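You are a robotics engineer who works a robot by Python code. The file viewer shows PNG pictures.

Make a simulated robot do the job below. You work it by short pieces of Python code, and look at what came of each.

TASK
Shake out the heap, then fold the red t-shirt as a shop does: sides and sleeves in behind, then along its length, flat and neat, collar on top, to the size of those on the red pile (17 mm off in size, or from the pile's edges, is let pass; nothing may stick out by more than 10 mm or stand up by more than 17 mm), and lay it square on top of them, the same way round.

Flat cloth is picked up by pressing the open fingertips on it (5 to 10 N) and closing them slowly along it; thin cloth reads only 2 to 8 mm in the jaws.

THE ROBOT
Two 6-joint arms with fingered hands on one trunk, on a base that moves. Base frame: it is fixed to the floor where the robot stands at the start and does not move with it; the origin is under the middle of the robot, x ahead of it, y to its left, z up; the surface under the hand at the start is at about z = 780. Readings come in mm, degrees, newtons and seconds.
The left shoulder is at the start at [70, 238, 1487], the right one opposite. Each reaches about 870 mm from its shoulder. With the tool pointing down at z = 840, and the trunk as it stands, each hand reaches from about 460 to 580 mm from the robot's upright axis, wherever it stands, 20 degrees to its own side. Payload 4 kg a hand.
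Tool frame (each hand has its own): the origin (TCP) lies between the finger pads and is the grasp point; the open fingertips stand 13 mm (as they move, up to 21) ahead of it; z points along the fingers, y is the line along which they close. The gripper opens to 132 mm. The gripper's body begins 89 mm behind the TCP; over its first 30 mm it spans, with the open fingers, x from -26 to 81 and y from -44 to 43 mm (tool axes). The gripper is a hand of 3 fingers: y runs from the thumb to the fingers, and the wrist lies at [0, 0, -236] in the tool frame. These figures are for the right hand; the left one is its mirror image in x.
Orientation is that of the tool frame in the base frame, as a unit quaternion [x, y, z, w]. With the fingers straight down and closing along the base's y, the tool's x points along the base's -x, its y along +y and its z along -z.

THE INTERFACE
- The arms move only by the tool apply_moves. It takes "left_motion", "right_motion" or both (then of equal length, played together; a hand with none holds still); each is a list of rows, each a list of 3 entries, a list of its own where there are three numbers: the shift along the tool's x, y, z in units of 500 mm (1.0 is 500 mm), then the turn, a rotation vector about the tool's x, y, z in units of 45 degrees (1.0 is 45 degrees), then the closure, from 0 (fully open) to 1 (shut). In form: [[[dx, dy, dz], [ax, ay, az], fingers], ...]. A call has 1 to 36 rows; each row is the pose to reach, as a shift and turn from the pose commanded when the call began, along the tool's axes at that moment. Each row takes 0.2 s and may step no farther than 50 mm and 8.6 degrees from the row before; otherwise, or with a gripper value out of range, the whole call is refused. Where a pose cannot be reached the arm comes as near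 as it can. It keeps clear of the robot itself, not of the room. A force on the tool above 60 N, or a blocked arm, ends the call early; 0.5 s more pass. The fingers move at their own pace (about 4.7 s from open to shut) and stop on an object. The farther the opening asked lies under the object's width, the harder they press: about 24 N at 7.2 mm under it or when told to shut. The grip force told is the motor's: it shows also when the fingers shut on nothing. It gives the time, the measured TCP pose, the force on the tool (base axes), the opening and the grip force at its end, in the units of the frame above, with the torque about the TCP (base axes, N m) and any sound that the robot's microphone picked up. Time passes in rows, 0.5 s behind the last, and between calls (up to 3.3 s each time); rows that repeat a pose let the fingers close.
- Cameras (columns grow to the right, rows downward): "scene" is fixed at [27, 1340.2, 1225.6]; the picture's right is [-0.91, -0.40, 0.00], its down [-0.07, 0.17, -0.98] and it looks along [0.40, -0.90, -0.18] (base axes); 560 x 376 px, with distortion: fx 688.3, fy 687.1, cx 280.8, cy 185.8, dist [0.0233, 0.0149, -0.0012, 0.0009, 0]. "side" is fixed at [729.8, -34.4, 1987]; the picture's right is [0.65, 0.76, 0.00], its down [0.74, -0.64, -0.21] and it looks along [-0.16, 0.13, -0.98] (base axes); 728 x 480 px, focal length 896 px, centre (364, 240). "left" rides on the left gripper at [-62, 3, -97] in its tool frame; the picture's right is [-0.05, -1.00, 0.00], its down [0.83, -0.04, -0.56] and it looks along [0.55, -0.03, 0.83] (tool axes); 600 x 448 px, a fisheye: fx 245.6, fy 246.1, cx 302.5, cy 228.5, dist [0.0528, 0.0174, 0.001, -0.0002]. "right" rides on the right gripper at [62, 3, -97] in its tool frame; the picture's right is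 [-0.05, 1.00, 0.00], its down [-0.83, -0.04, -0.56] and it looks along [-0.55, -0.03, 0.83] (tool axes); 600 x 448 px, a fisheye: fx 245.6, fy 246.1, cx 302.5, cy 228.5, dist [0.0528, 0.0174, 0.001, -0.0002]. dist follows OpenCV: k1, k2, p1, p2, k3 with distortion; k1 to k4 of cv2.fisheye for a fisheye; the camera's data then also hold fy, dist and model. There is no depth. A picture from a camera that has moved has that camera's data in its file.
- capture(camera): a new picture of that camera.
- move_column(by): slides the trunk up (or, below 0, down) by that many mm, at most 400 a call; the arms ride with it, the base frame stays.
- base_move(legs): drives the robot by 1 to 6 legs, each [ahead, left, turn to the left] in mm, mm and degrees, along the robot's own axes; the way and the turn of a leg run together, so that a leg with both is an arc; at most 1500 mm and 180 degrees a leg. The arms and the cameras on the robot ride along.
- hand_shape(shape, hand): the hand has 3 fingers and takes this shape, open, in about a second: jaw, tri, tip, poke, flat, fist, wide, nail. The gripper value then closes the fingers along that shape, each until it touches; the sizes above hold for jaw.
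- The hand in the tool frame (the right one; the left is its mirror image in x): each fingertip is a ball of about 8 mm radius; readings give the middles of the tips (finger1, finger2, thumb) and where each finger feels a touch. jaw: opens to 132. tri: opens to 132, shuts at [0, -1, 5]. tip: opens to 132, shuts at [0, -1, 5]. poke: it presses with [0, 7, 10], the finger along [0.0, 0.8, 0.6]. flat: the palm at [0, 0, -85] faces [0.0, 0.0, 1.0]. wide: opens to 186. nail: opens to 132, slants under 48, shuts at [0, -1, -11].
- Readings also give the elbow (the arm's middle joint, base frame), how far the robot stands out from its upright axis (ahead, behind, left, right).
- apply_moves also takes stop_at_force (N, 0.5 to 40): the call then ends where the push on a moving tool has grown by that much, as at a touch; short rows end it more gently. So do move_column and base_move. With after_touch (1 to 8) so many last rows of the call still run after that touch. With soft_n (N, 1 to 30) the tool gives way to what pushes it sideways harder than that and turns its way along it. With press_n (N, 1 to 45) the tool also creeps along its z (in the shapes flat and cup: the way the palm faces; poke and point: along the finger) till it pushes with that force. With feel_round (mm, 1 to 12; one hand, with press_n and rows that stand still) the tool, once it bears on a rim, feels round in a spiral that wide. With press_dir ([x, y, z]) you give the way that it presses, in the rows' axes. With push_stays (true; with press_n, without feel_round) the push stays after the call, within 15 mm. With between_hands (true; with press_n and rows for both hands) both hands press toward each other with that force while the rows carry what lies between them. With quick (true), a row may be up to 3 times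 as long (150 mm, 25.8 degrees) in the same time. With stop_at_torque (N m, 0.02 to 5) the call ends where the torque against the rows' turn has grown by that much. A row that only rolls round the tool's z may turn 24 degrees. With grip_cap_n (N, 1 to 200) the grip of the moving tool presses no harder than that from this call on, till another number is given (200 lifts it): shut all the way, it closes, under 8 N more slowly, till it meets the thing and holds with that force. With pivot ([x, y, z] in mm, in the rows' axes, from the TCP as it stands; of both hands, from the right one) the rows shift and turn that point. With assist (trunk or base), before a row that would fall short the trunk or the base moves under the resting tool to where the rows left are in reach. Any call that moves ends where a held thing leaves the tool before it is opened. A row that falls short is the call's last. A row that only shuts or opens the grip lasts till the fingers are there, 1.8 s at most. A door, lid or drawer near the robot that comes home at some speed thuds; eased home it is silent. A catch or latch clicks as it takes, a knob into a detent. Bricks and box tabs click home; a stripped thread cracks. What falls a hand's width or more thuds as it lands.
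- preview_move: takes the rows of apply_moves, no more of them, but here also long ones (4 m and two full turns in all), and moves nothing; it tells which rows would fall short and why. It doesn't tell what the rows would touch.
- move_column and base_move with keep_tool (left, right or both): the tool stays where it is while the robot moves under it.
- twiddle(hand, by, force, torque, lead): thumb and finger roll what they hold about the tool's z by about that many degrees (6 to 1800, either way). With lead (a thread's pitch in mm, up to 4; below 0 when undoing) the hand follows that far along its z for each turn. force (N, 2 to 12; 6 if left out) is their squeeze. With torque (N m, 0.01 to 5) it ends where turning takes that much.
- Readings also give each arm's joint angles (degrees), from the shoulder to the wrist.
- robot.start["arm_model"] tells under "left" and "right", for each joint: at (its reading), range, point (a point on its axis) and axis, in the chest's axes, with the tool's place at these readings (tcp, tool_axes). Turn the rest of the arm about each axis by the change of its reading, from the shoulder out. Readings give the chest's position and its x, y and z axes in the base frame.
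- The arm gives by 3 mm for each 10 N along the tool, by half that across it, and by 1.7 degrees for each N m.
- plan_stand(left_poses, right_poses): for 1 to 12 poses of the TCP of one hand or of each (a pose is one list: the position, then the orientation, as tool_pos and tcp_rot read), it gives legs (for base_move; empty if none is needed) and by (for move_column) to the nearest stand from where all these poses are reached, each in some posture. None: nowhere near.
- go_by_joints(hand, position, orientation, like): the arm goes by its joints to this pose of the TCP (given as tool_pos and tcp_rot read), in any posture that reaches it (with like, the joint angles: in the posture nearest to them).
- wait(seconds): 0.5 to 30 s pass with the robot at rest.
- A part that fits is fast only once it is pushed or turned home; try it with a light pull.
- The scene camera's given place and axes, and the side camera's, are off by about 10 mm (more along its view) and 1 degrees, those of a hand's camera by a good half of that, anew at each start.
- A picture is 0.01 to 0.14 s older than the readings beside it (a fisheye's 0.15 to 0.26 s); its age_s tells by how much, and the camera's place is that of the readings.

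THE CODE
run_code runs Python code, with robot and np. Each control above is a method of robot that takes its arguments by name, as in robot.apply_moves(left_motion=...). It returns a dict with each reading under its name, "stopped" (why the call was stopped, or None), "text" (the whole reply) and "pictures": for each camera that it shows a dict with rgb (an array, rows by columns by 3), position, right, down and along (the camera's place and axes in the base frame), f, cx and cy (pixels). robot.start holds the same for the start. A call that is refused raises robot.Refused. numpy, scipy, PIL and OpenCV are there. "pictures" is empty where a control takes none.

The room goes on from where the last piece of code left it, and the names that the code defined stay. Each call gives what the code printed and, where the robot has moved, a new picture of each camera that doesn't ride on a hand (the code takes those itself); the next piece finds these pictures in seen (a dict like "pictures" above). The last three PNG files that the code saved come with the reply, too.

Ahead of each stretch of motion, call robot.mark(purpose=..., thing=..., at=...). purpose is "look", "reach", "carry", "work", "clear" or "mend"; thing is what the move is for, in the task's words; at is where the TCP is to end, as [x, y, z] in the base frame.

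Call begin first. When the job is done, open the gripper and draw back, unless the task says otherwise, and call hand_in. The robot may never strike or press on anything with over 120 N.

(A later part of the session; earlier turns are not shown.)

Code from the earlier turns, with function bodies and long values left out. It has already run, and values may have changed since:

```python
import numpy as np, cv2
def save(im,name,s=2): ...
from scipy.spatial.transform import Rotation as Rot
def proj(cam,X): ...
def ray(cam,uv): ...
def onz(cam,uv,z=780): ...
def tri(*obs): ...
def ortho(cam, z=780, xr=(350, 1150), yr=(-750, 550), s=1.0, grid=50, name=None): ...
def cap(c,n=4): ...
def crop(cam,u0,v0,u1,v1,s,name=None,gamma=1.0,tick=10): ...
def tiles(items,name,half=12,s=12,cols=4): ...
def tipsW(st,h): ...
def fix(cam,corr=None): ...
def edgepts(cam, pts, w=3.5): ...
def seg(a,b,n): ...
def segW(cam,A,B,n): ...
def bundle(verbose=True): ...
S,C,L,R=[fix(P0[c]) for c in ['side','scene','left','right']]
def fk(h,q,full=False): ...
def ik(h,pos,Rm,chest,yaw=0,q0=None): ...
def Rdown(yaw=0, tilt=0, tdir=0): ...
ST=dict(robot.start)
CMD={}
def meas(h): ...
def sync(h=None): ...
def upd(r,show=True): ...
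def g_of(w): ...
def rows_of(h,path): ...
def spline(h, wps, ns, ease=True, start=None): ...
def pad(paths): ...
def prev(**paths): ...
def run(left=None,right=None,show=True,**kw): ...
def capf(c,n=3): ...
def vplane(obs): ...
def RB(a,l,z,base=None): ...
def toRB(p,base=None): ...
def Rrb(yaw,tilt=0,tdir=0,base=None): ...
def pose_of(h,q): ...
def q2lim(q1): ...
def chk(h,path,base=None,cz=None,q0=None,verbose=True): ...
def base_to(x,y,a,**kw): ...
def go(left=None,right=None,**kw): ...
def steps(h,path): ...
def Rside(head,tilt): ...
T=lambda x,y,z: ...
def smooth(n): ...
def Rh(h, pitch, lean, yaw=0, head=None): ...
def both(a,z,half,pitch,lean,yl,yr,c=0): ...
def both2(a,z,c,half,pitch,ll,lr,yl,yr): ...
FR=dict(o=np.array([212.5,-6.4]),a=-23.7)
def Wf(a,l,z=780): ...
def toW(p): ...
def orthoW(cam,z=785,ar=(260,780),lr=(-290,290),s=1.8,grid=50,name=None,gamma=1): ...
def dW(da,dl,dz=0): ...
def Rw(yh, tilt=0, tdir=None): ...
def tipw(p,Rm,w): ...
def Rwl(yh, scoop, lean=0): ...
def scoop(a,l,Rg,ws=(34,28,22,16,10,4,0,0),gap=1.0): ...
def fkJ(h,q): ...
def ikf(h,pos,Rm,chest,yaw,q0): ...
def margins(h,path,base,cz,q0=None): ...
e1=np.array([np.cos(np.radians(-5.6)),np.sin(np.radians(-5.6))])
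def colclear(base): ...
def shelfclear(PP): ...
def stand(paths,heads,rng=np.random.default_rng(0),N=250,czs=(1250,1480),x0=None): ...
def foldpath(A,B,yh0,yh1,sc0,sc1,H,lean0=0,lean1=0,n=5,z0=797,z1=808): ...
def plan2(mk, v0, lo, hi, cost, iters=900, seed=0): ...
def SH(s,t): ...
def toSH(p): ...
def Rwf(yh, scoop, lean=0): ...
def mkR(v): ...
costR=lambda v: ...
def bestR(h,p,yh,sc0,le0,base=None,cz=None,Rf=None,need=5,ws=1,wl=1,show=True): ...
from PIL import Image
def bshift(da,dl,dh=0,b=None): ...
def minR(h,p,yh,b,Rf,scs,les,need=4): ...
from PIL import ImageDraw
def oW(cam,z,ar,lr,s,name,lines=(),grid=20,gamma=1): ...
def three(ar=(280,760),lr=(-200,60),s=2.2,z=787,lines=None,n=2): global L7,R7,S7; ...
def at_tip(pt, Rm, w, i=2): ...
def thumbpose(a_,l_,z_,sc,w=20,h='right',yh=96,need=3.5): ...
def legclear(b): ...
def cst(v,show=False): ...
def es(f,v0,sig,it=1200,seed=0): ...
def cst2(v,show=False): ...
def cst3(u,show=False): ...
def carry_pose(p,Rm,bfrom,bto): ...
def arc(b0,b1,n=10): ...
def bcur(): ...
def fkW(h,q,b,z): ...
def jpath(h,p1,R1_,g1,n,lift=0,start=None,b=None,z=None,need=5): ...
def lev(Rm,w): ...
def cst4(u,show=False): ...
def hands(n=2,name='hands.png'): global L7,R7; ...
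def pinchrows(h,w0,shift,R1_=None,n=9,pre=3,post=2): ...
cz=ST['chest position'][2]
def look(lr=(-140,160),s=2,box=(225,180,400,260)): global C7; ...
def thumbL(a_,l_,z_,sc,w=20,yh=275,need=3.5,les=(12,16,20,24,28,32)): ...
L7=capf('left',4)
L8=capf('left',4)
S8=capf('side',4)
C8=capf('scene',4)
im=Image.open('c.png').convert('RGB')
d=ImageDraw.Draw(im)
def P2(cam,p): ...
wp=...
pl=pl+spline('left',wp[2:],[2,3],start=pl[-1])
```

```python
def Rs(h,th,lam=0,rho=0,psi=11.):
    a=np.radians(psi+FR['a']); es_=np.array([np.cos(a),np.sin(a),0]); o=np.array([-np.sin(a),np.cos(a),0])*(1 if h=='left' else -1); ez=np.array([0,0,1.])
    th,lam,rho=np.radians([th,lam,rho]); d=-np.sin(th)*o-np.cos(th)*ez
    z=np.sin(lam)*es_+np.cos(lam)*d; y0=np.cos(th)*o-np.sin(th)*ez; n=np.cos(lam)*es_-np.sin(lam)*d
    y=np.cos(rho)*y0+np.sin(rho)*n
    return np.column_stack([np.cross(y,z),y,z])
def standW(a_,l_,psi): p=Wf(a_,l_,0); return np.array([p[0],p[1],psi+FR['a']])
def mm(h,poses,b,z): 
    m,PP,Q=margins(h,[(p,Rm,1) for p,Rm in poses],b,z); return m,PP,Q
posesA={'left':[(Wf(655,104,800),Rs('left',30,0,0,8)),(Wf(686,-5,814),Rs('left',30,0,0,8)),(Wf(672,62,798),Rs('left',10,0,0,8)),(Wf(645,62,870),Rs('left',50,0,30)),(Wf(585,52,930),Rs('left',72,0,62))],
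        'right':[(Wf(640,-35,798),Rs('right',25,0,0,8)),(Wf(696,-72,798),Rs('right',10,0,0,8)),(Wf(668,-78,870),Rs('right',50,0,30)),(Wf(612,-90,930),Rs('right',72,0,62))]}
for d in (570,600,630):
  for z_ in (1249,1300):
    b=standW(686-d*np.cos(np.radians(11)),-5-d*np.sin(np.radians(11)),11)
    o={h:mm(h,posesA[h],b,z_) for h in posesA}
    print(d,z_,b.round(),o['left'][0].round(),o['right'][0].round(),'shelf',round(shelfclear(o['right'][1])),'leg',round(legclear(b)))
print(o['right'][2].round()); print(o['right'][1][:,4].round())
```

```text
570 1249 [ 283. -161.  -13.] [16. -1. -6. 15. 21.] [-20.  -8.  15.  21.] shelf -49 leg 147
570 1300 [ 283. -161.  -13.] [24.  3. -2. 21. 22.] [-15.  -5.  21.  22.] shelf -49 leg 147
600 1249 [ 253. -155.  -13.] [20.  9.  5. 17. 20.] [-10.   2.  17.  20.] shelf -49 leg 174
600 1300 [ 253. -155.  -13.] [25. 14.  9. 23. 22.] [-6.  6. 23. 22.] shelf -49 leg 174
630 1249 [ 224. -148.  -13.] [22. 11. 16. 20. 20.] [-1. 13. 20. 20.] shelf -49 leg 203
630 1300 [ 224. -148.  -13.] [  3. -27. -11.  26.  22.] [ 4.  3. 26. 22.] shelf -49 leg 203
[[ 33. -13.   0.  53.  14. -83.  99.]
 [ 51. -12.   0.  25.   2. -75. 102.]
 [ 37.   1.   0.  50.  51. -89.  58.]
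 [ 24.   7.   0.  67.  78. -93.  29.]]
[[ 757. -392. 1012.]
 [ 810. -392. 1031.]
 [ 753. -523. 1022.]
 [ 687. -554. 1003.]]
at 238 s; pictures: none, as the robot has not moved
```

```python
def Rfl(h,phi,th,psi=11.):
    # side grip (fingers outer, tilt th) turned by phi about the strip's cross axis; phi>0: far end comes over toward the robot
    a=np.radians(psi+FR['a']); et=np.array([-np.sin(a),np.cos(a),0])
    return Rot.from_rotvec(-et*np.radians(phi)).as_matrix()@Rs(h,th,0,0,psi)
print(Rfl('left',90,45,23.7).round(2),Rfl('left',180,135,23.7).round(2))
def SS(s,t,z,psi=11.):  # strip frame through the hem centre
    c,s_=np.cos(np.radians(psi)),np.sin(np.radians(psi)); a0,l0=686,-5
    return Wf(a0+s*c-t*s_,l0+s*s_+t*c,z)
keyA=[(0,798,0,10),(-8,835,15,14),(-40,892,42,26),(-90,935,72,42)]
keyB=[(-290,935,72,42),(-335,895,125,92),(-365,845,160,122),(-373,815,180,135)]
for d in (600,615):
  for z_ in (1249,1290):
    b=standW(686-d*np.cos(np.radians(11)),-5-d*np.sin(np.radians(11)),11); b2=standW(686-(d+200)*np.cos(np.radians(11)),-5-(d+200)*np.sin(np.radians(11)),11)
    for h,sg in (('left',1),('right',-1)):
        mA,PA,QA=mm(h,[(SS(s_,sg*66,zz),Rfl(h,ph,th)) for s_,zz,ph,th in keyA],b,z_)
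        mB,PB,QB=mm(h,[(SS(s_,sg*66,zz),Rfl(h,ph,th)) for s_,zz,ph,th in keyB]+[(SS(-410,sg*66,785),Rfl(h,180,135))],b2,z_)
        print(d,z_,h,mA.round(),mB.round(),'shelf',round(shelfclear(PA)),round(shelfclear(PB)))
print(QA.round(),QB.round())
```

```text
[[-0.    0.71  0.71]
 [ 0.    0.71 -0.71]
 [-1.   -0.   -0.  ]] [[ 1.    0.   -0.  ]
 [ 0.   -0.71 -0.71]
 [-0.    0.71 -0.71]]
600 1249 left [  4. -15. -21.  17.] [17. 21. 10. 15. 18.] shelf 323 544
600 1249 right [  3. -15. -22.  17.] [17. 21. 10. 15. 18.] shelf 98 153
600 1290 left [  7. -12. -16.  19.] [19. 20. 13. 20. 23.] shelf 323 544
600 1290 right [  7. -13. -16.  18.] [18. 20. 13. 20. 23.] shelf 98 153
615 1249 left [  9. -10. -18.  18.] [18. 21. 10. 15. 18.] shelf 323 544
615 1249 right [  9. -10. -18.  17.] [17. 21. 10. 15. 18.] shelf 98 153
615 1290 left [ 13.  -8. -13.  20.] [20. 20. 13. 20. 23.] shelf 323 544
615 1290 right [ 13.  -8. -14.  19.] [19. 20. 13. 20. 23.] shelf 98 153
[[ 45. -13.   0.  38.   1. -82.  99.]
 [ 27. -15.   0.  73.  -1. -84.  93.]
 [  5. -14.   0. 103.  15. -69.  76.]
 [-10.  -3.   0. 109.  61. -49.  37.]] [[ -10.   -3.    0.  109.   61.  -49.   37.]
 [  16.    7.    0.   61.   95.  -95.  -47.]
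 [  15.    4.    0.   76.   63. -102.  -73.]
 [   5.   -1.    0.   92.   44.  -95.  -85.]
 [  -1.   -1.    0.   94.   44.  -92.  -88.]]
at 238 s; pictures: none, as the robot has not moved
```

```python
BA=standW(686-612*np.cos(np.radians(11)),-5-612*np.sin(np.radians(11)),11)
bnow=bcur()
hl=(Wf(650,105,872),Rs('left',30,0,0,8)); hr=(Wf(635,-75,868),Rs('right',30,0,0,8))
print(BA,margins('left',[(*hl,1)],BA,cz)[0],margins('right',[(*hr,1)],BA,cz)[0])
tl_=carry_pose(*hl,BA,bnow); tr_=carry_pose(*hr,BA,bnow)
print(tl_[0].round(),tr_[0].round())
pl=jpath('left',*tl_,g_of(30),30,lift=40); pr=jpath('right',*tr_,g_of(4),30,lift=10)
mL,PL,QL=margins('left',pl,bnow,cz); mR,PR_,QR=margins('right',pr,bnow,cz)
print(mL.round(),mR.round(),shelfclear(PR_),QL[[0,-1]].round(),QR[[0,-1]].round())
print([round(p[0][2]) for p in pl],[round(p[0][2]) for p in pr]); print([round(np.linalg.norm(a[0]-b[0])) for a,b in zip(pl,pr)])
prev(left=pl,right=pr)
for b in arc(bnow,BA,4):
    print(b.round(),round(colclear(b)),round(legclear(b)),toW(carry_pose(*hl,BA,b)[0]).round(),toW(carry_pose(*hr,BA,b)[0]).round(), round(shelfclear(margins('right',[(*carry_pose(*hr,BA,b),1)],b,cz)[1])))
```

```text
[ 241.60765925 -152.16861069  -12.7       ] [10.06859377] [8.13357028]
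[ 770. -149.  872.] [ 770. -330.  868.]
[11. 10.  9.  8.  7.  7.  7.  6.  6.  6.  6.  6.  6.  6.  6.  6.  6.  6.
  7.  7.  7.  7.  8.  8.  9.  9.  9. 10. 10. 10.] [4. 4. 4. 4. 5. 5. 5. 5. 5. 5. 6. 6. 6. 6. 6. 7. 7. 7. 7. 8. 8. 8. 8. 8.
 9. 9. 9. 9. 8. 8.] 22.23964974830453 [[ -10.   14.    0.  128.   50. -104. -106.]
 [  39.   -1.    0.   66.   31. -105.   96.]] [[  41.  -15.    0.   63.   13.  -92.  -41.]
 [  27.   -9.    0.   84.   23. -107.  105.]]
[864, 869, 873, 875, 877, 878, 879, 880, 880, 879, 879, 879, 878, 877, 876, 875, 874, 874, 873, 872, 871, 871, 870, 870, 870, 870, 871, 871, 872, 872] [876, 878, 879, 880, 880, 881, 881, 881, 881, 881, 881, 880, 880, 880, 879, 878, 878, 877, 876, 875, 875, 874, 873, 872, 871, 870, 870, 869, 868, 868]
[328, 320, 309, 299, 289, 279, 270, 261, 253, 245, 237, 230, 223, 217, 211, 206, 201, 197, 193, 189, 187, 184, 183, 181, 180, 180, 180, 180, 181, 181]
left 30 max step (12.3, 8.2)
right 30 max step (4.0, 5.4)
left hand would fall short: row 24, 25, 26, 27, 28, 29, 30 (row 24: joint 6 at its end (1 is at the shoulder); short by 4.0 mm and 126.0 degrees; another posture of the arm reaches the last pose; with assist the robot looks for a place from which the rows are in reach)
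left fingertips at the last pose, as now bent (base frame): [[779.0, -135.0, 859.0], [755.0, -139.0, 859.0], [774.0, -167.0, 878.0]]
right fingertips at the last pose, as now bent (base frame): [[785.0, -341.0, 854.0], [761.0, -347.0, 854.0], [765.0, -310.0, 875.0]]
[ 226. -423.   16.] 178 78 [567.  93.] [640. -72.] 22
[ 217. -355.    9.] 209 101 [587. 100.] [639. -73.] 38
[ 217. -287.    2.] 232 127 [608. 104.] [638. -74.] 50
[ 225. -219.   -6.] 247 156 [629. 106.] [637. -75.] 58
[ 242. -152.  -13.] 221 186 [650. 105.] [635. -75.] 61
at 238 s; pictures: scene, side
```

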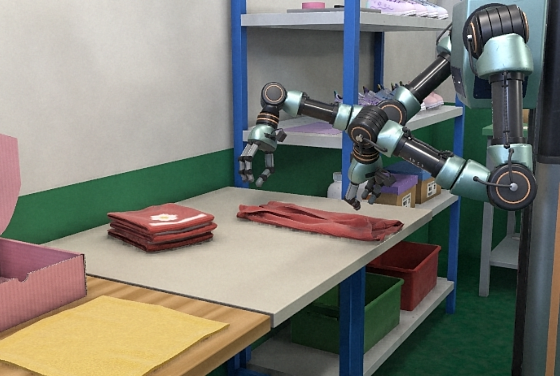

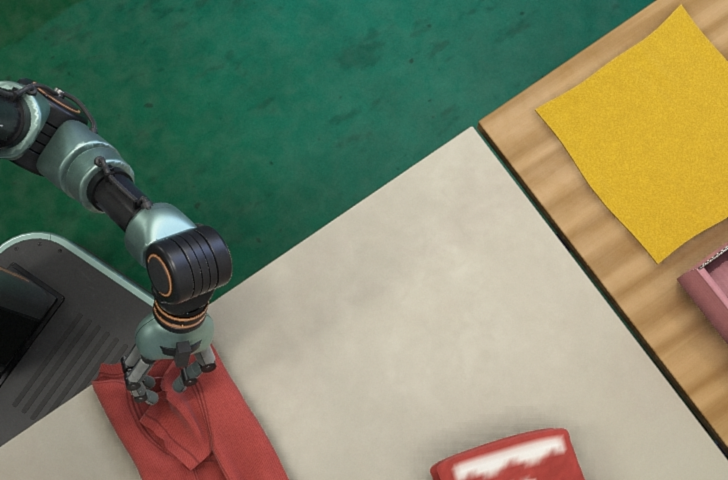

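```python
def rows_of(h,path):
    p0,R0=CMD[h]; out=[]; last=np.zeros(3)
    for p,Rm,g in path:
        rv=np.degrees(Rot.from_matrix(R0.T@Rm).as_rotvec()); n=np.linalg.norm(rv)
        if n>90:
            alt=rv*(n-360)/n
            if np.linalg.norm(alt-last)<np.linalg.norm(rv-last): rv=alt
        last=rv; out.append([(R0.T@(np.array(p)-p0)/500).tolist(),(rv/45).tolist(),float(np.clip(g,0,1))])
    return out
for b in arc(bnow,BA,4):
    print(b.round(),toW(carry_pose(*CMD['left'],bnow,b)[0]).round(),toW(carry_pose(*CMD['right'],bnow,b)[0]).round(), round(shelfclear(margins('right',[(*carry_pose(*CMD['right'],bnow,b),1)],b,cz)[1])))
robot.mark(purpose='reach',thing='hem corners of the red t-shirt',at=Wf(672,62,798).round().tolist())
r=base_to(*BA); base=bcur(); cz=ST['chest position'][2]
print(toW(meas('left')[0]),toW(meas('right')[0]))
look(lr=(-180,120),box=(225,185,410,255))
```

```text
[ 226. -423.   16.] [357. -51.] [680.  20.] 53
[ 217. -355.    9.] [360. -17.] [690.  13.] 73
[ 217. -287.    2.] [368.  17.] [699.   6.] 94
[ 225. -219.   -6.] [380.  49.] [707.  -3.] 110
[ 242. -152.  -13.] [396.  79.] [714. -13.] 109
t 240.0 stopped: None base [236.6, -149.3, -11.9] chest [243.8, -148.2, 1248.7]
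  left [608.3, -85.9, 860.4] F [-1.8, 0.4, -0.1] w 19.7 gf 0.1 q [-11, 13, 0, 129, 50, -104, -108]
  right [863.1, -296.3, 874.8] F [-1.0, 0.1, -0.1] w 22.6 gf 0.0 q [40, -15, 0, 66, 12, -93, -42]
[394.37410269  86.29575383] [712.25474368  -3.94336232]
at 240 s; pictures: scene, side, o.png, hands.png, c.png
```

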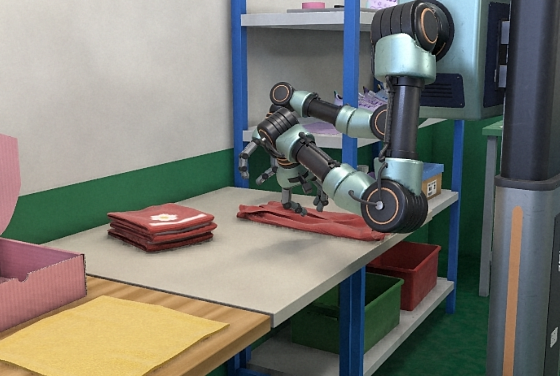

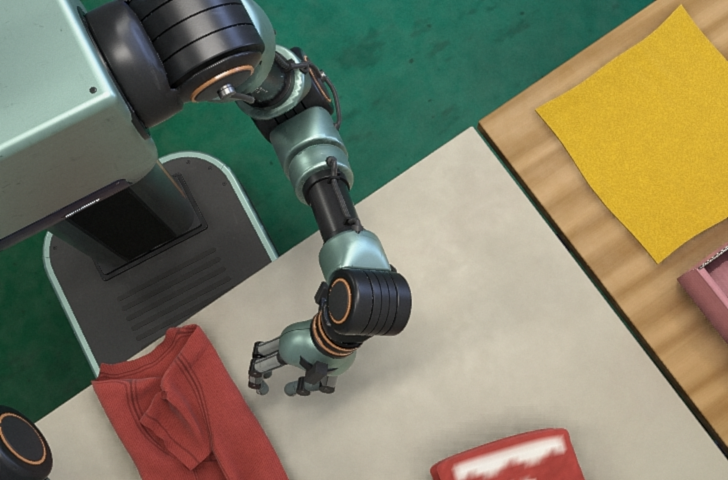

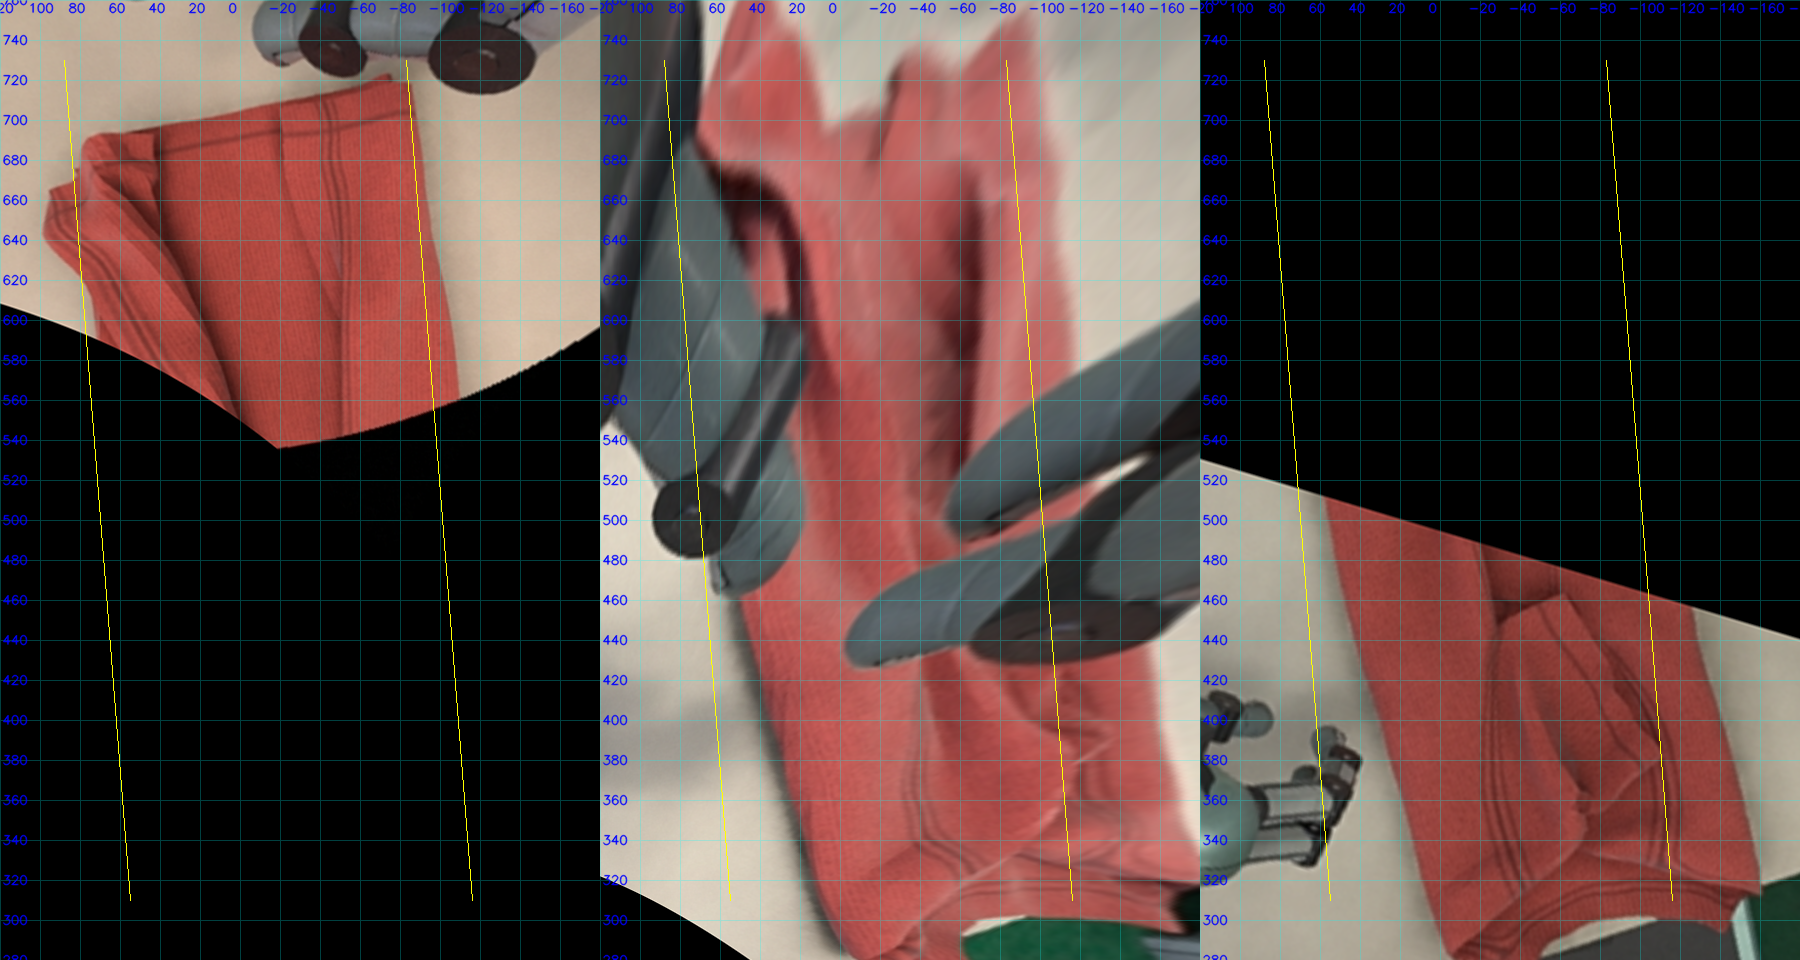

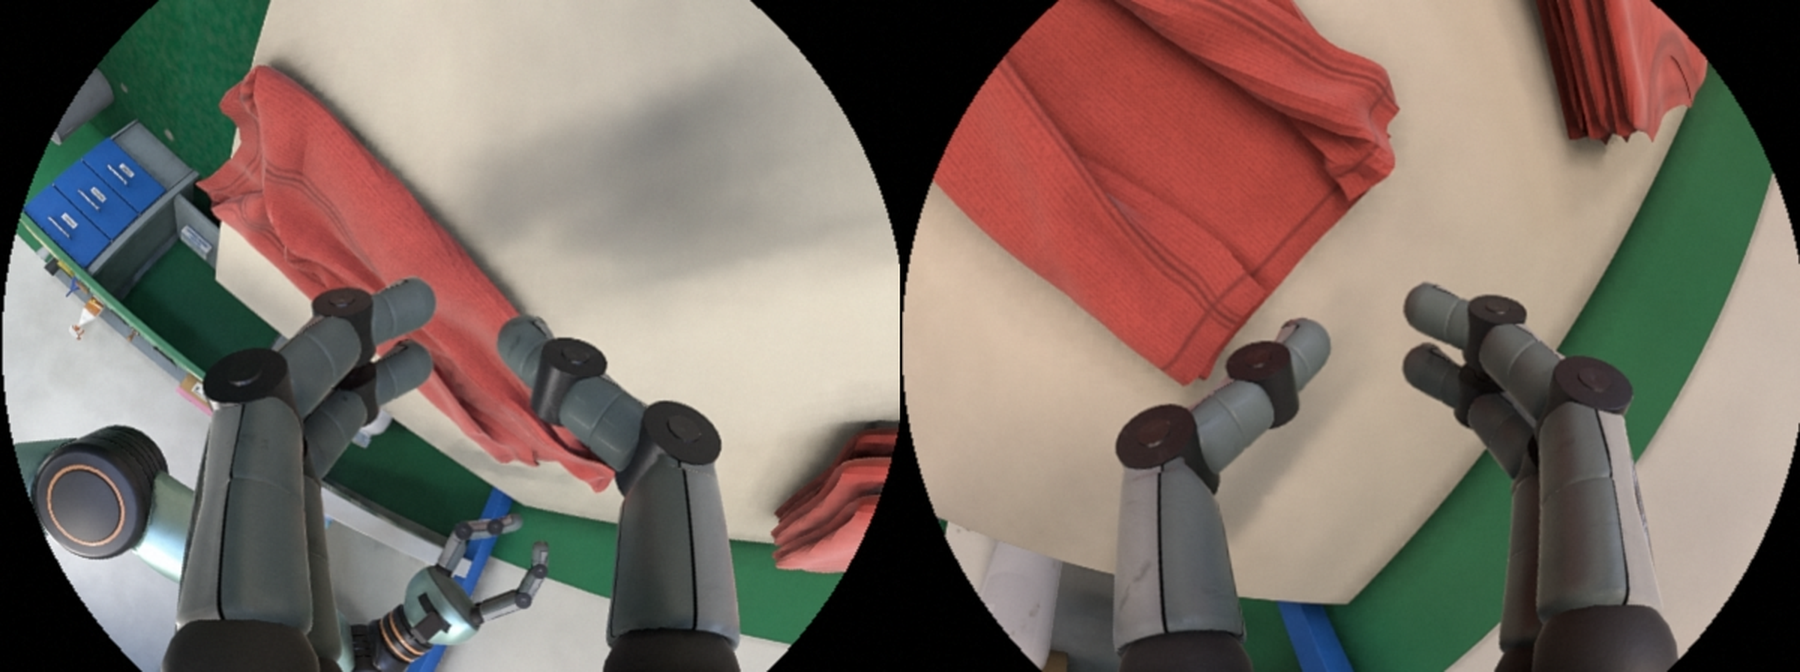

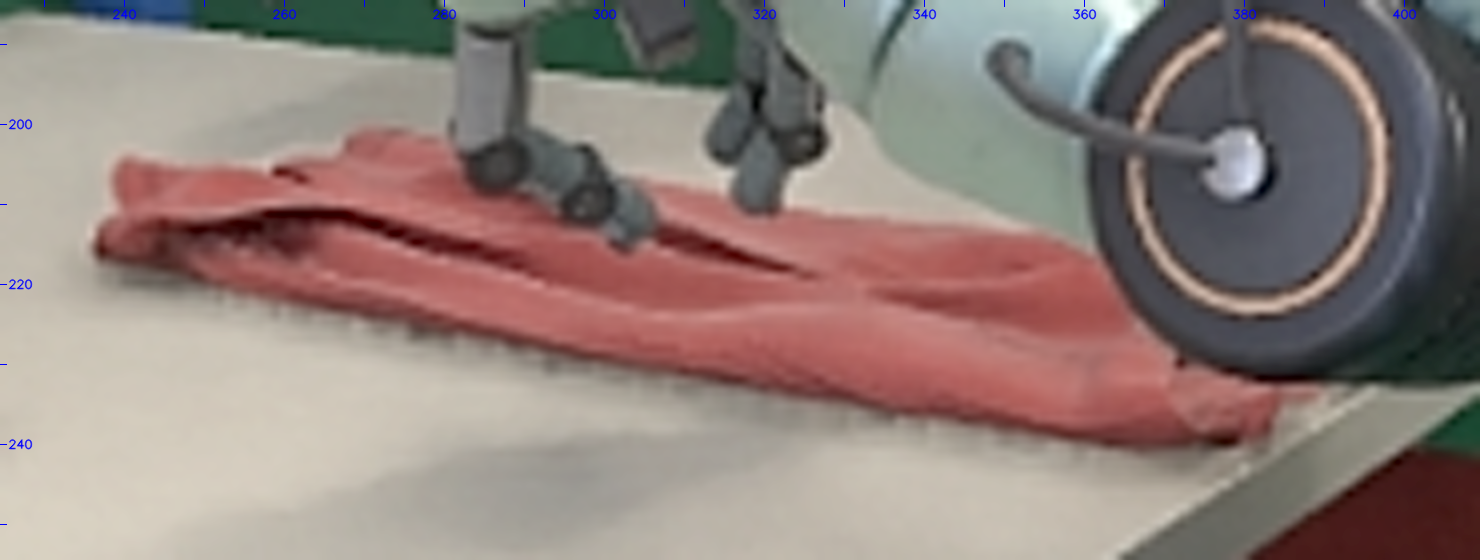

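```python
def at_fing(pt,Rm,w): return np.array(pt)-tipw((0,0,0),Rm,w)[:2].mean(0)
RLp=Rs('left',32,0,0,8); RRh=Rs('right',32,0,0,8)
pLh=at_fing(Wf(655,116,815),RLp,30); pRh=at_fing(Wf(622,-38,822),RRh,4)
print(toW(pLh),pLh[2],toW(pRh),pRh[2],margins('left',[(pLh,RLp,1)],base,cz)[0],margins('right',[(pRh,RRh,1)],base,cz)[0])
pl=jpath('left',pLh,RLp,g_of(30),30,lift=45); pr=jpath('right',pRh,RRh,g_of(4),30,lift=15)
mL,PL,QL=margins('left',pl,base,cz); mR,PR_,QR=margins('right',pr,base,cz)
print(mL.round(),mR.round(),shelfclear(PR_))
print([(toW(p[0]).round().tolist(),round(p[0][2])) for p in pl[::3]],[(toW(p[0]).round().tolist(),round(p[0][2])) for p in pr[::3]])
prev(left=pl,right=pr)
```

```text
[657.38270883  99.04614571] 831.0043595100676 [621.15162245 -31.96348006] 831.1154090750359 [17.79052736] [-2.6975256]
[10.  9.  8.  8.  8.  7.  7.  7.  7.  7.  7.  8.  8.  8.  9.  9. 10. 10.
 11. 11. 12. 13. 13. 14. 15. 15. 16. 17. 18. 18.] [ 4.  4.  3.  3.  3.  2.  2.  2.  2.  1.  1.  1.  0.  0. -0. -0. -1. -1.
 -1. -1. -1. -2. -2. -2. -2. -2. -2. -3. -3. -3.] 98.95908966509921
[([397.0, 87.0], 864), ([430.0, 98.0], 874), ([464.0, 108.0], 875), ([497.0, 115.0], 872), ([529.0, 119.0], 866), ([558.0, 121.0], 859), ([585.0, 120.0], 851), ([610.0, 116.0], 843), ([632.0, 110.0], 837), ([652.0, 102.0], 832)] [([711.0, -4.0], 876), ([703.0, -7.0], 878), ([694.0, -9.0], 877), ([685.0, -12.0], 873), ([675.0, -15.0], 868), ([665.0, -18.0], 862), ([655.0, -21.0], 855), ([645.0, -24.0], 848), ([635.0, -28.0], 841), ([625.0, -31.0], 833)]
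left 30 max step (13.0, 8.2)
right 30 max step (4.4, 5.3)
right hand would fall short: row 17, 18, 19, 20, 21, 22, 23, 24, 25, 26, 27, 28, 29, 30 (row 17: the arm would meet the robot's body; short by 4.0 mm and 5.0 degrees; the last pose is in reach with the trunk moved by 100.0 mm; with assist the robot looks for a place from which the rows are in reach)
left fingertips at the last pose, as now bent (base frame): [[869.0, -173.0, 818.0], [846.0, -166.0, 818.0], [849.0, -199.0, 838.0]]
right fingertips at the last pose, as now bent (base frame): [[776.0, -302.0, 817.0], [753.0, -297.0, 816.0], [774.0, -267.0, 839.0]]
at 240 s; pictures: scene, side
```

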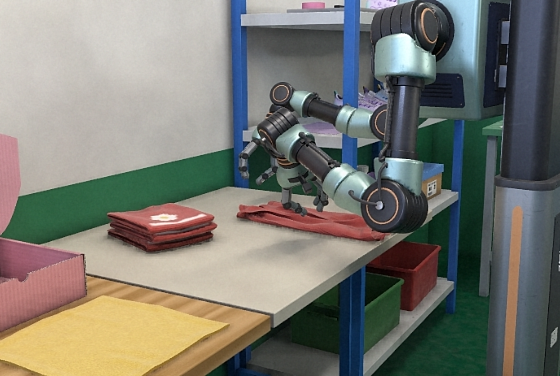

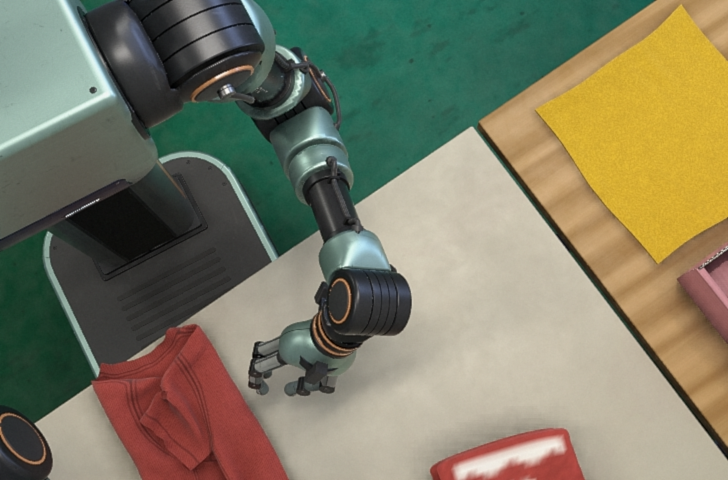

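```python
RRh=Rs('right',38,-3,0,8); pRh=at_fing(Wf(625,-50,815),RRh,4); pRh2=at_fing(Wf(625,-50,796),RRh,4)
pLs=at_fing(Wf(655,113,791),RLp,30)
pl=jpath('left',pLh,RLp,g_of(30),30,lift=45); pr=jpath('right',pRh,RRh,g_of(4),30,lift=15)
pl=pl[:-1]+spline('left',[(pLs,RLp,g_of(30))],[5],start=pl[-2]); pr=pr[:-1]+spline('right',[(pRh2,RRh,g_of(4))],[5],start=pr[-2])
mL,PL,QL=margins('left',pl,base,cz); mR,PR_,QR=margins('right',pr,base,cz)
print(mL.round(),mR.round(),shelfclear(PR_))
r=go(left=pl,right=pr)
look(lr=(-180,120),box=(215,175,400,245))
```

```text
[10.  9.  8.  8.  8.  7.  7.  7.  7.  7.  7.  8.  8.  8.  9.  9. 10. 10.
 11. 11. 12. 13. 13. 14. 15. 15. 16. 17. 18. 18. 19. 20. 21. 22.] [ 4.  4.  5.  5.  5.  6.  6.  6.  7.  7.  7.  8.  8.  8.  9.  9.  9. 10.
 10. 11. 11. 11. 12. 12. 13. 13. 14. 14. 14. 14. 15. 15. 15. 15.] 63.09465832237129
t 247.2 stopped: None base [236.7, -149.1, -11.9] chest [244.3, -149.8, 1248.8]
  left [853.1, -183.6, 807.5] F [-2.0, 0.5, 0.4] w 28.3 gf 0.1 q [39, -2, 0, 55, 30, -94, 90]
  right [766.2, -299.8, 805.5] F [-0.9, 0.4, 0.7] w 3.6 gf 0.1 q [24, -7, 0, 75, 32, -96, 100]
at 247 s; pictures: scene, side, o.png, hands.png, c.png
```

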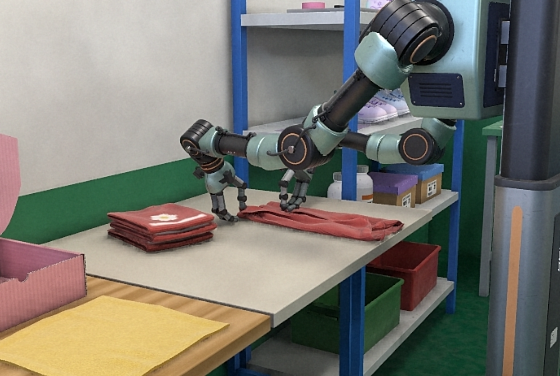

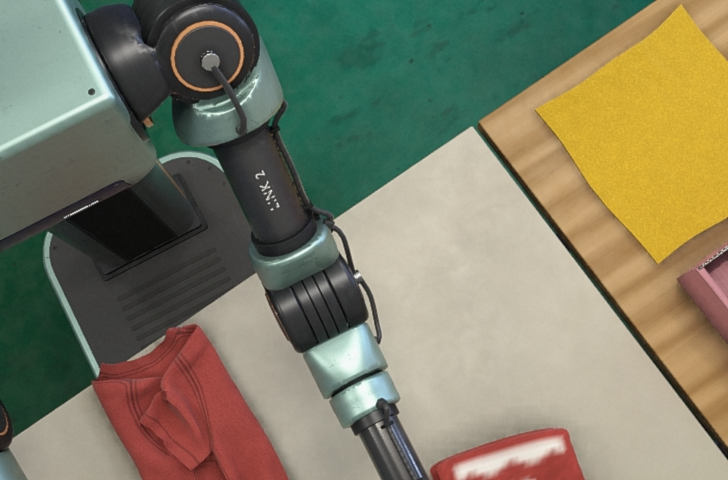

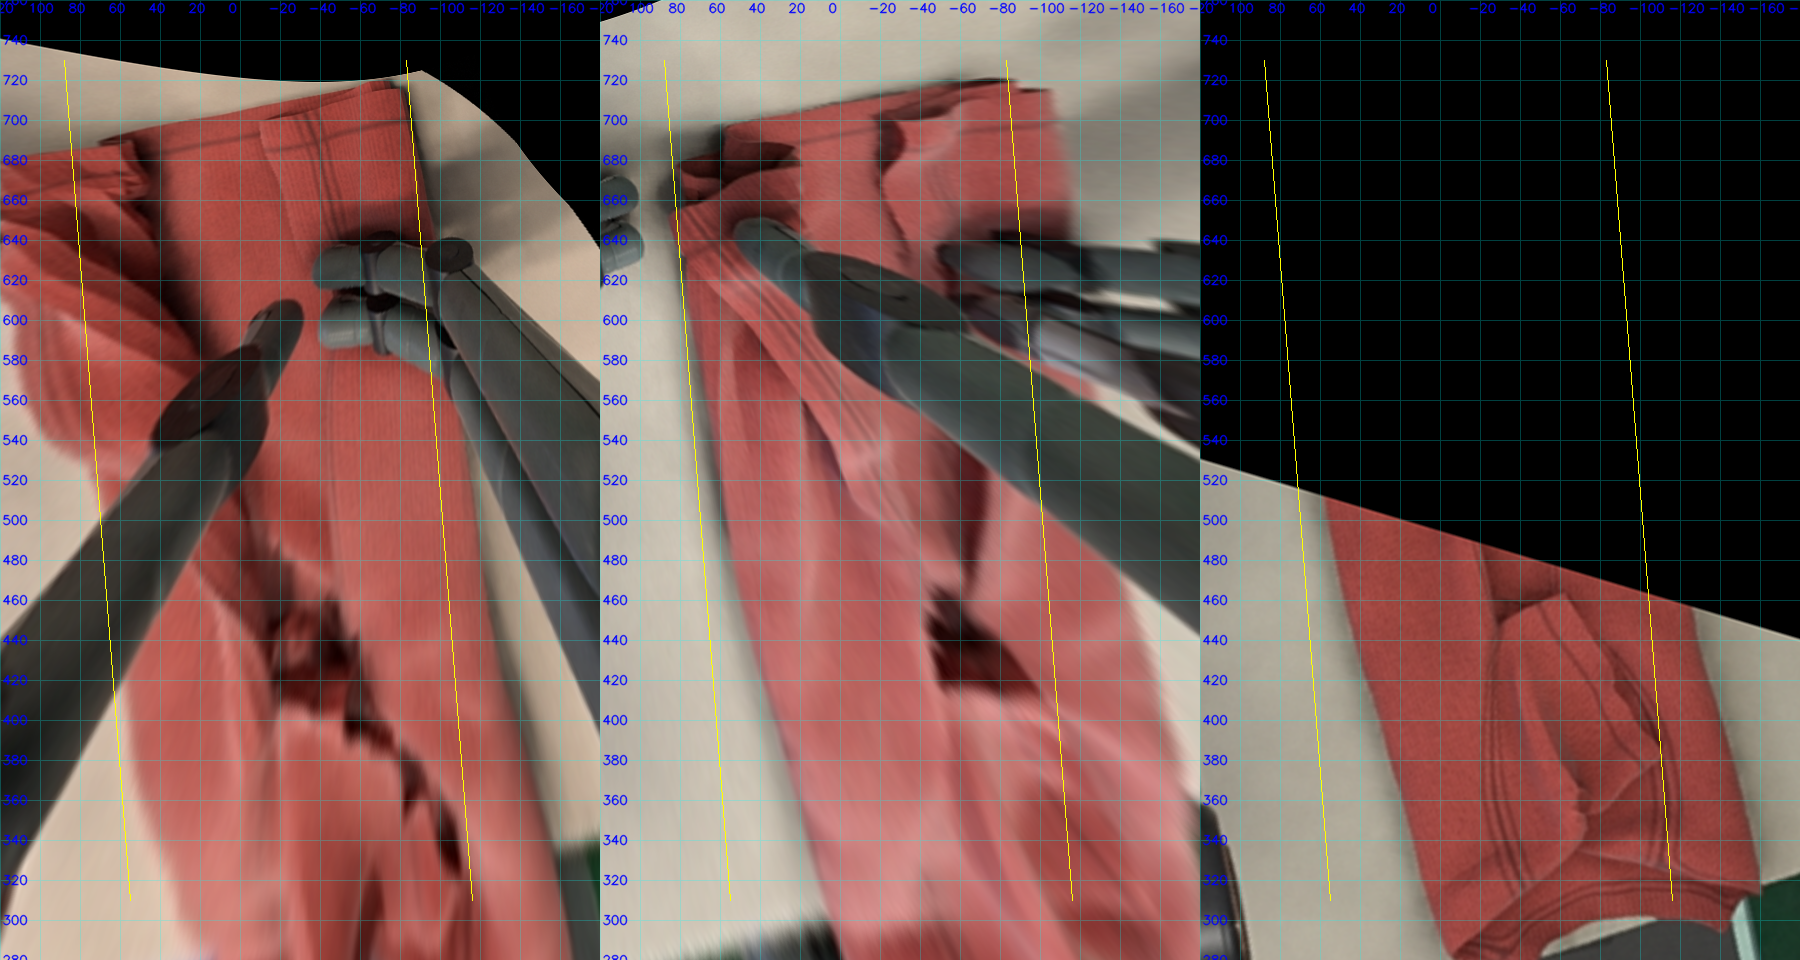

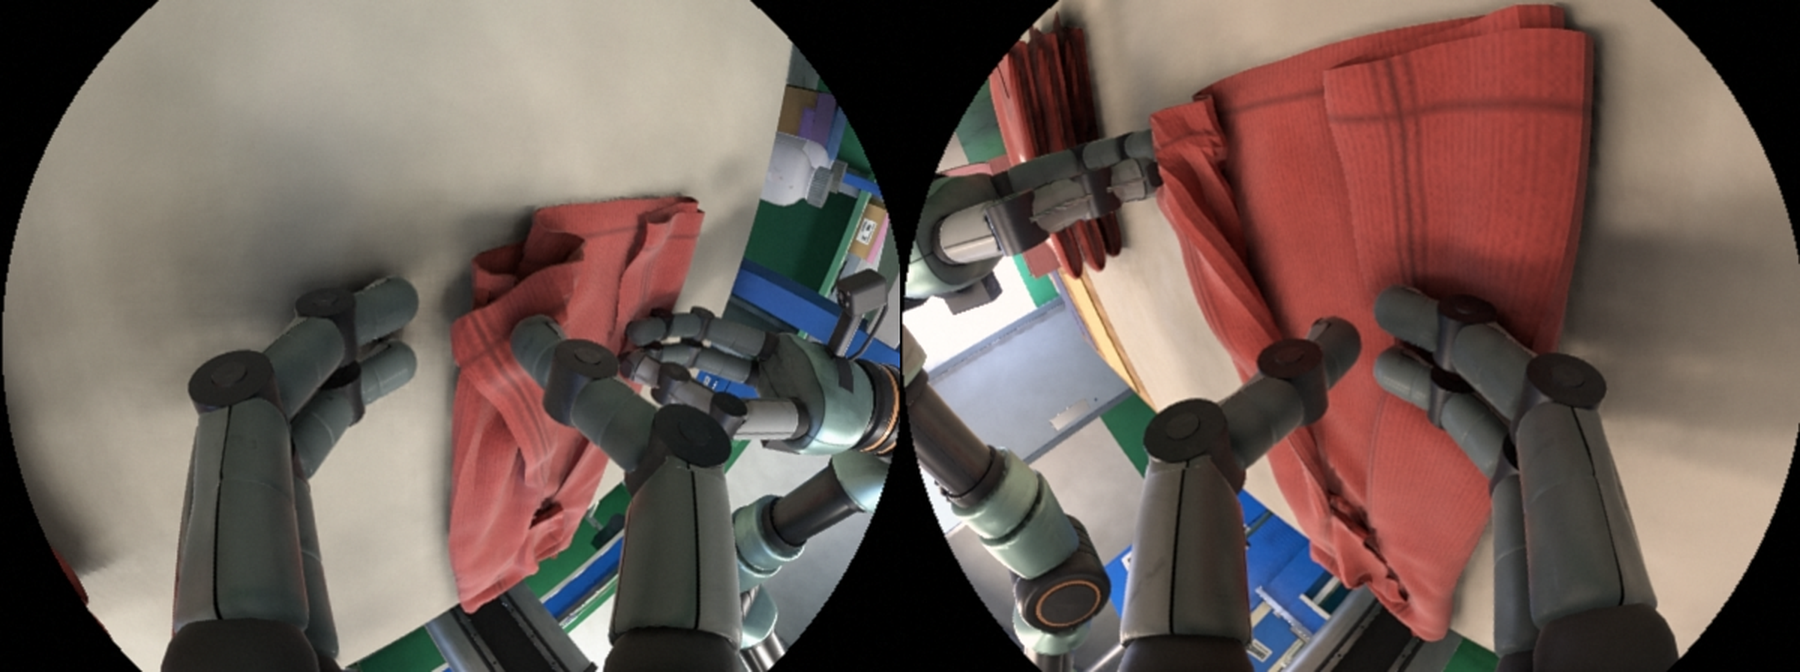

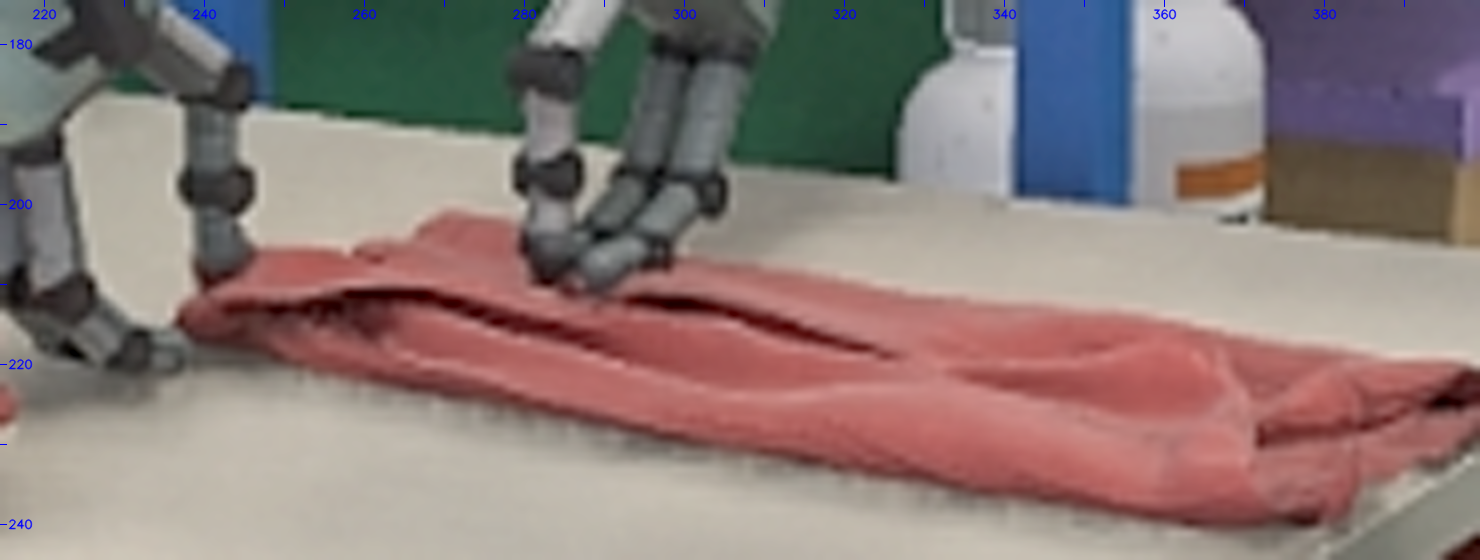

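```python
L9=capf('left',6); R9=capf('right',6)
crop(L9,285,120,425,340,6,'l.png',gamma=0.7)
crop(R9,140,40,290,260,6,'r.png',gamma=0.7)
print(toW(L9['position']),L9['position'][2],toW(R9['position']),R9['position'][2])
```

```text
[712.09579543 158.58611599] 883.9060213649283 [701.46670187 -94.20294428] 878.1289485332507
at 247 s; pictures: l.png, r.png
```

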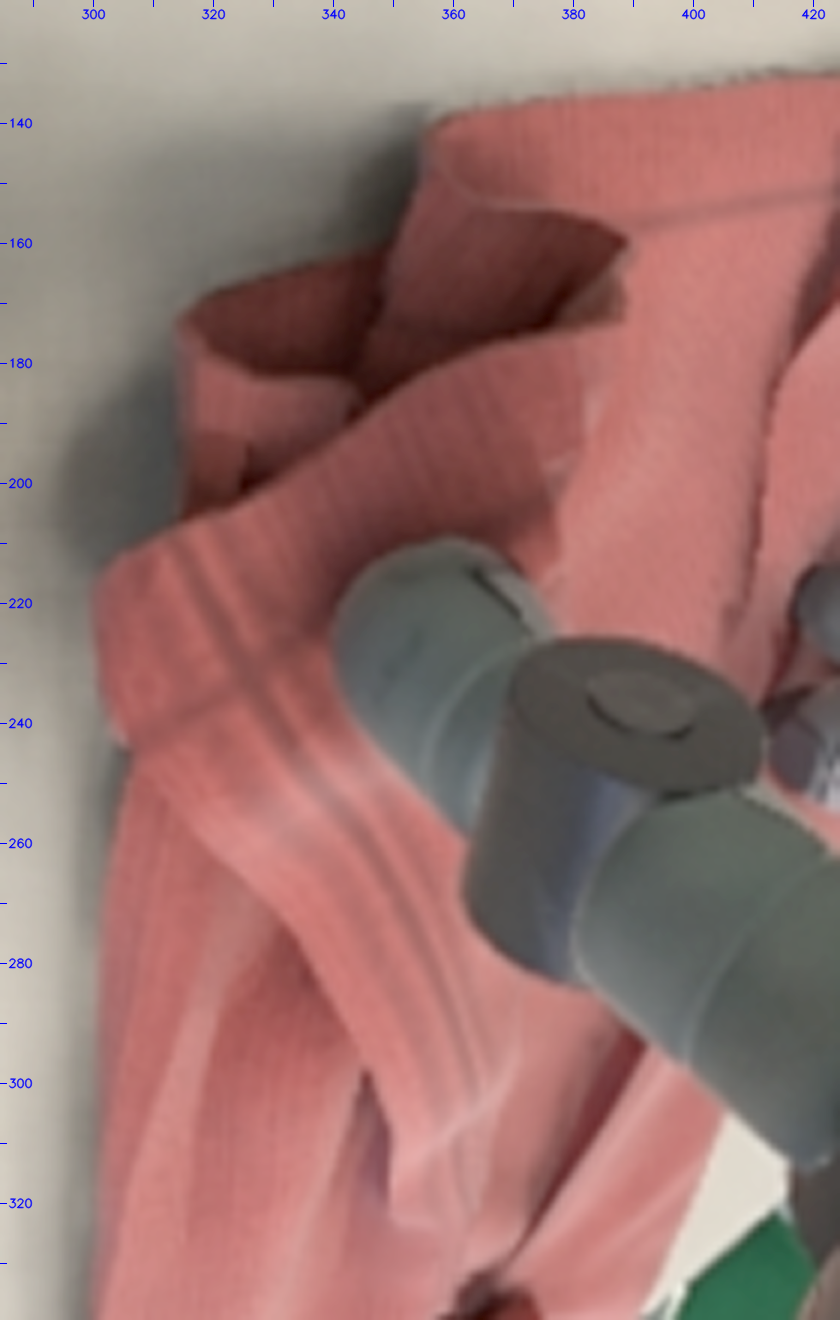

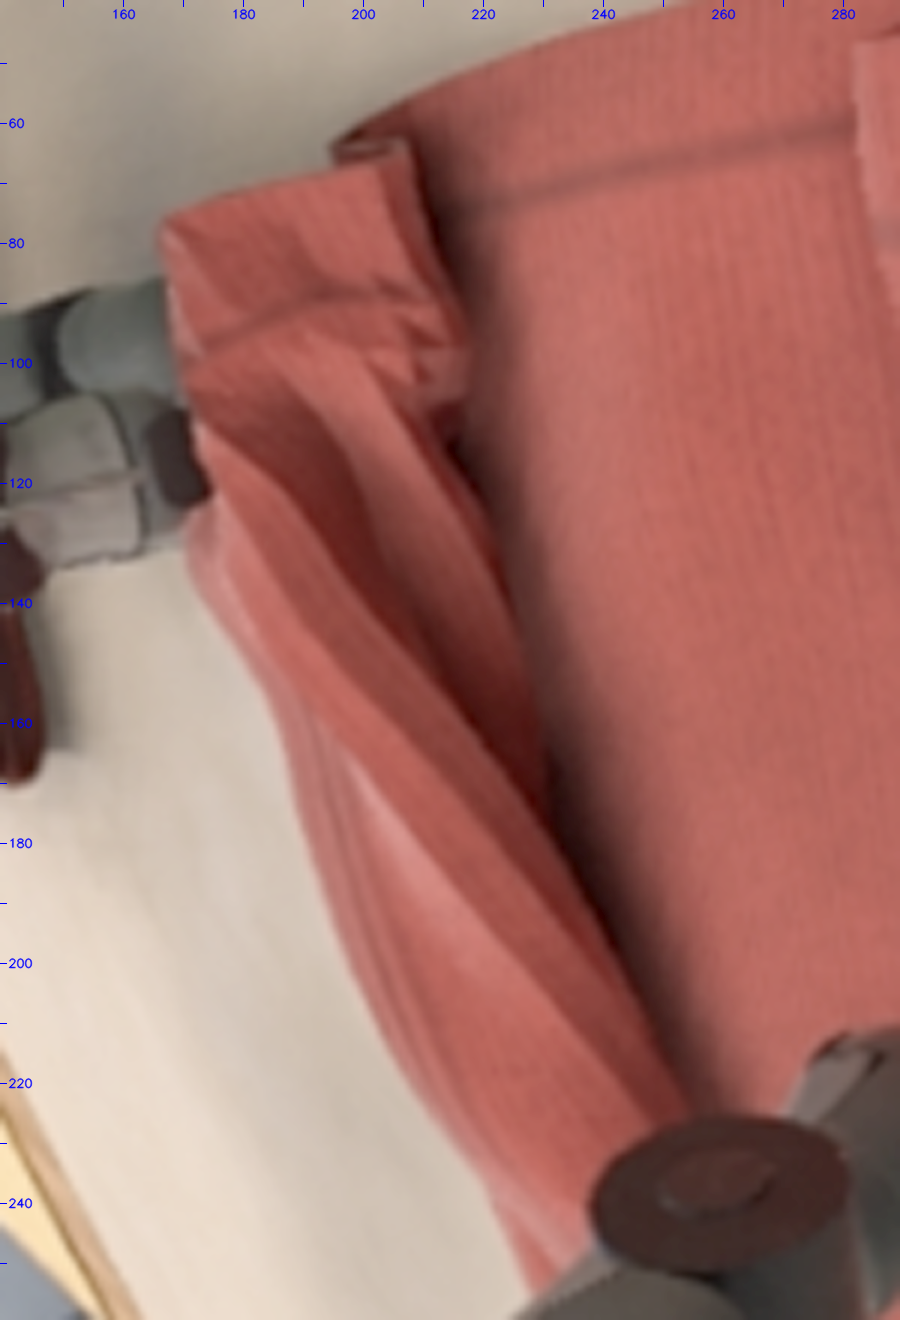

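```python
robot.mark(purpose='mend',thing='pleat at the left hem corner of the red t-shirt',at=Wf(672,25,808).round().tolist())
wp=[(at_fing(Wf(648,101,791),RLp,20),RLp,g_of(20)),(at_fing(Wf(647,92,794),RLp,8),RLp,g_of(8)),(at_fing(Wf(647,86,798),RLp,0),RLp,1.0)]
print([(toW(p[0]).round().tolist(),p[0][2].round(),toW(tipw(p[0],RLp,w)[2]).round(),tipw(p[0],RLp,w)[2][2].round()) for p,w in zip(wp,(20,8,0))])
pl=spline('left',wp,[3,3,3]); pl+= [pl[-1]]*2
r=go(left=pl)
print(ST['left_fingertips'])
hands(); crop(L7,255,120,425,340,5,'l.png',gamma=0.7)
```

```text
[([650.0, 88.0], np.float64(804.0), array([652.,  70.]), np.float64(811.0)), ([648.0, 84.0], np.float64(804.0), array([650.,  71.]), np.float64(808.0)), ([648.0, 82.0], np.float64(806.0), array([649.,  72.]), np.float64(808.0))]
t 249.9 stopped: None base [236.7, -149.1, -11.9] chest [244.2, -149.8, 1248.8]
  left [838.3, -193.2, 806.3] F [-1.6, 0.5, 0.1] w 7.0 gf 24.1 q [36, -4, 0, 60, 29, -96, 91]
  right [765.9, -299.6, 805.7] F [-0.7, 0.3, 0.6] w 3.6 gf 0.0 q [24, -7, 0, 75, 32, -96, 100]
[[-11.6, 5.5, 2.6], [12.0, 7.2, 4.0], [-0.2, -4.6, 0.2]]
at 250 s; pictures: scene, side, hands.png, l.png
```

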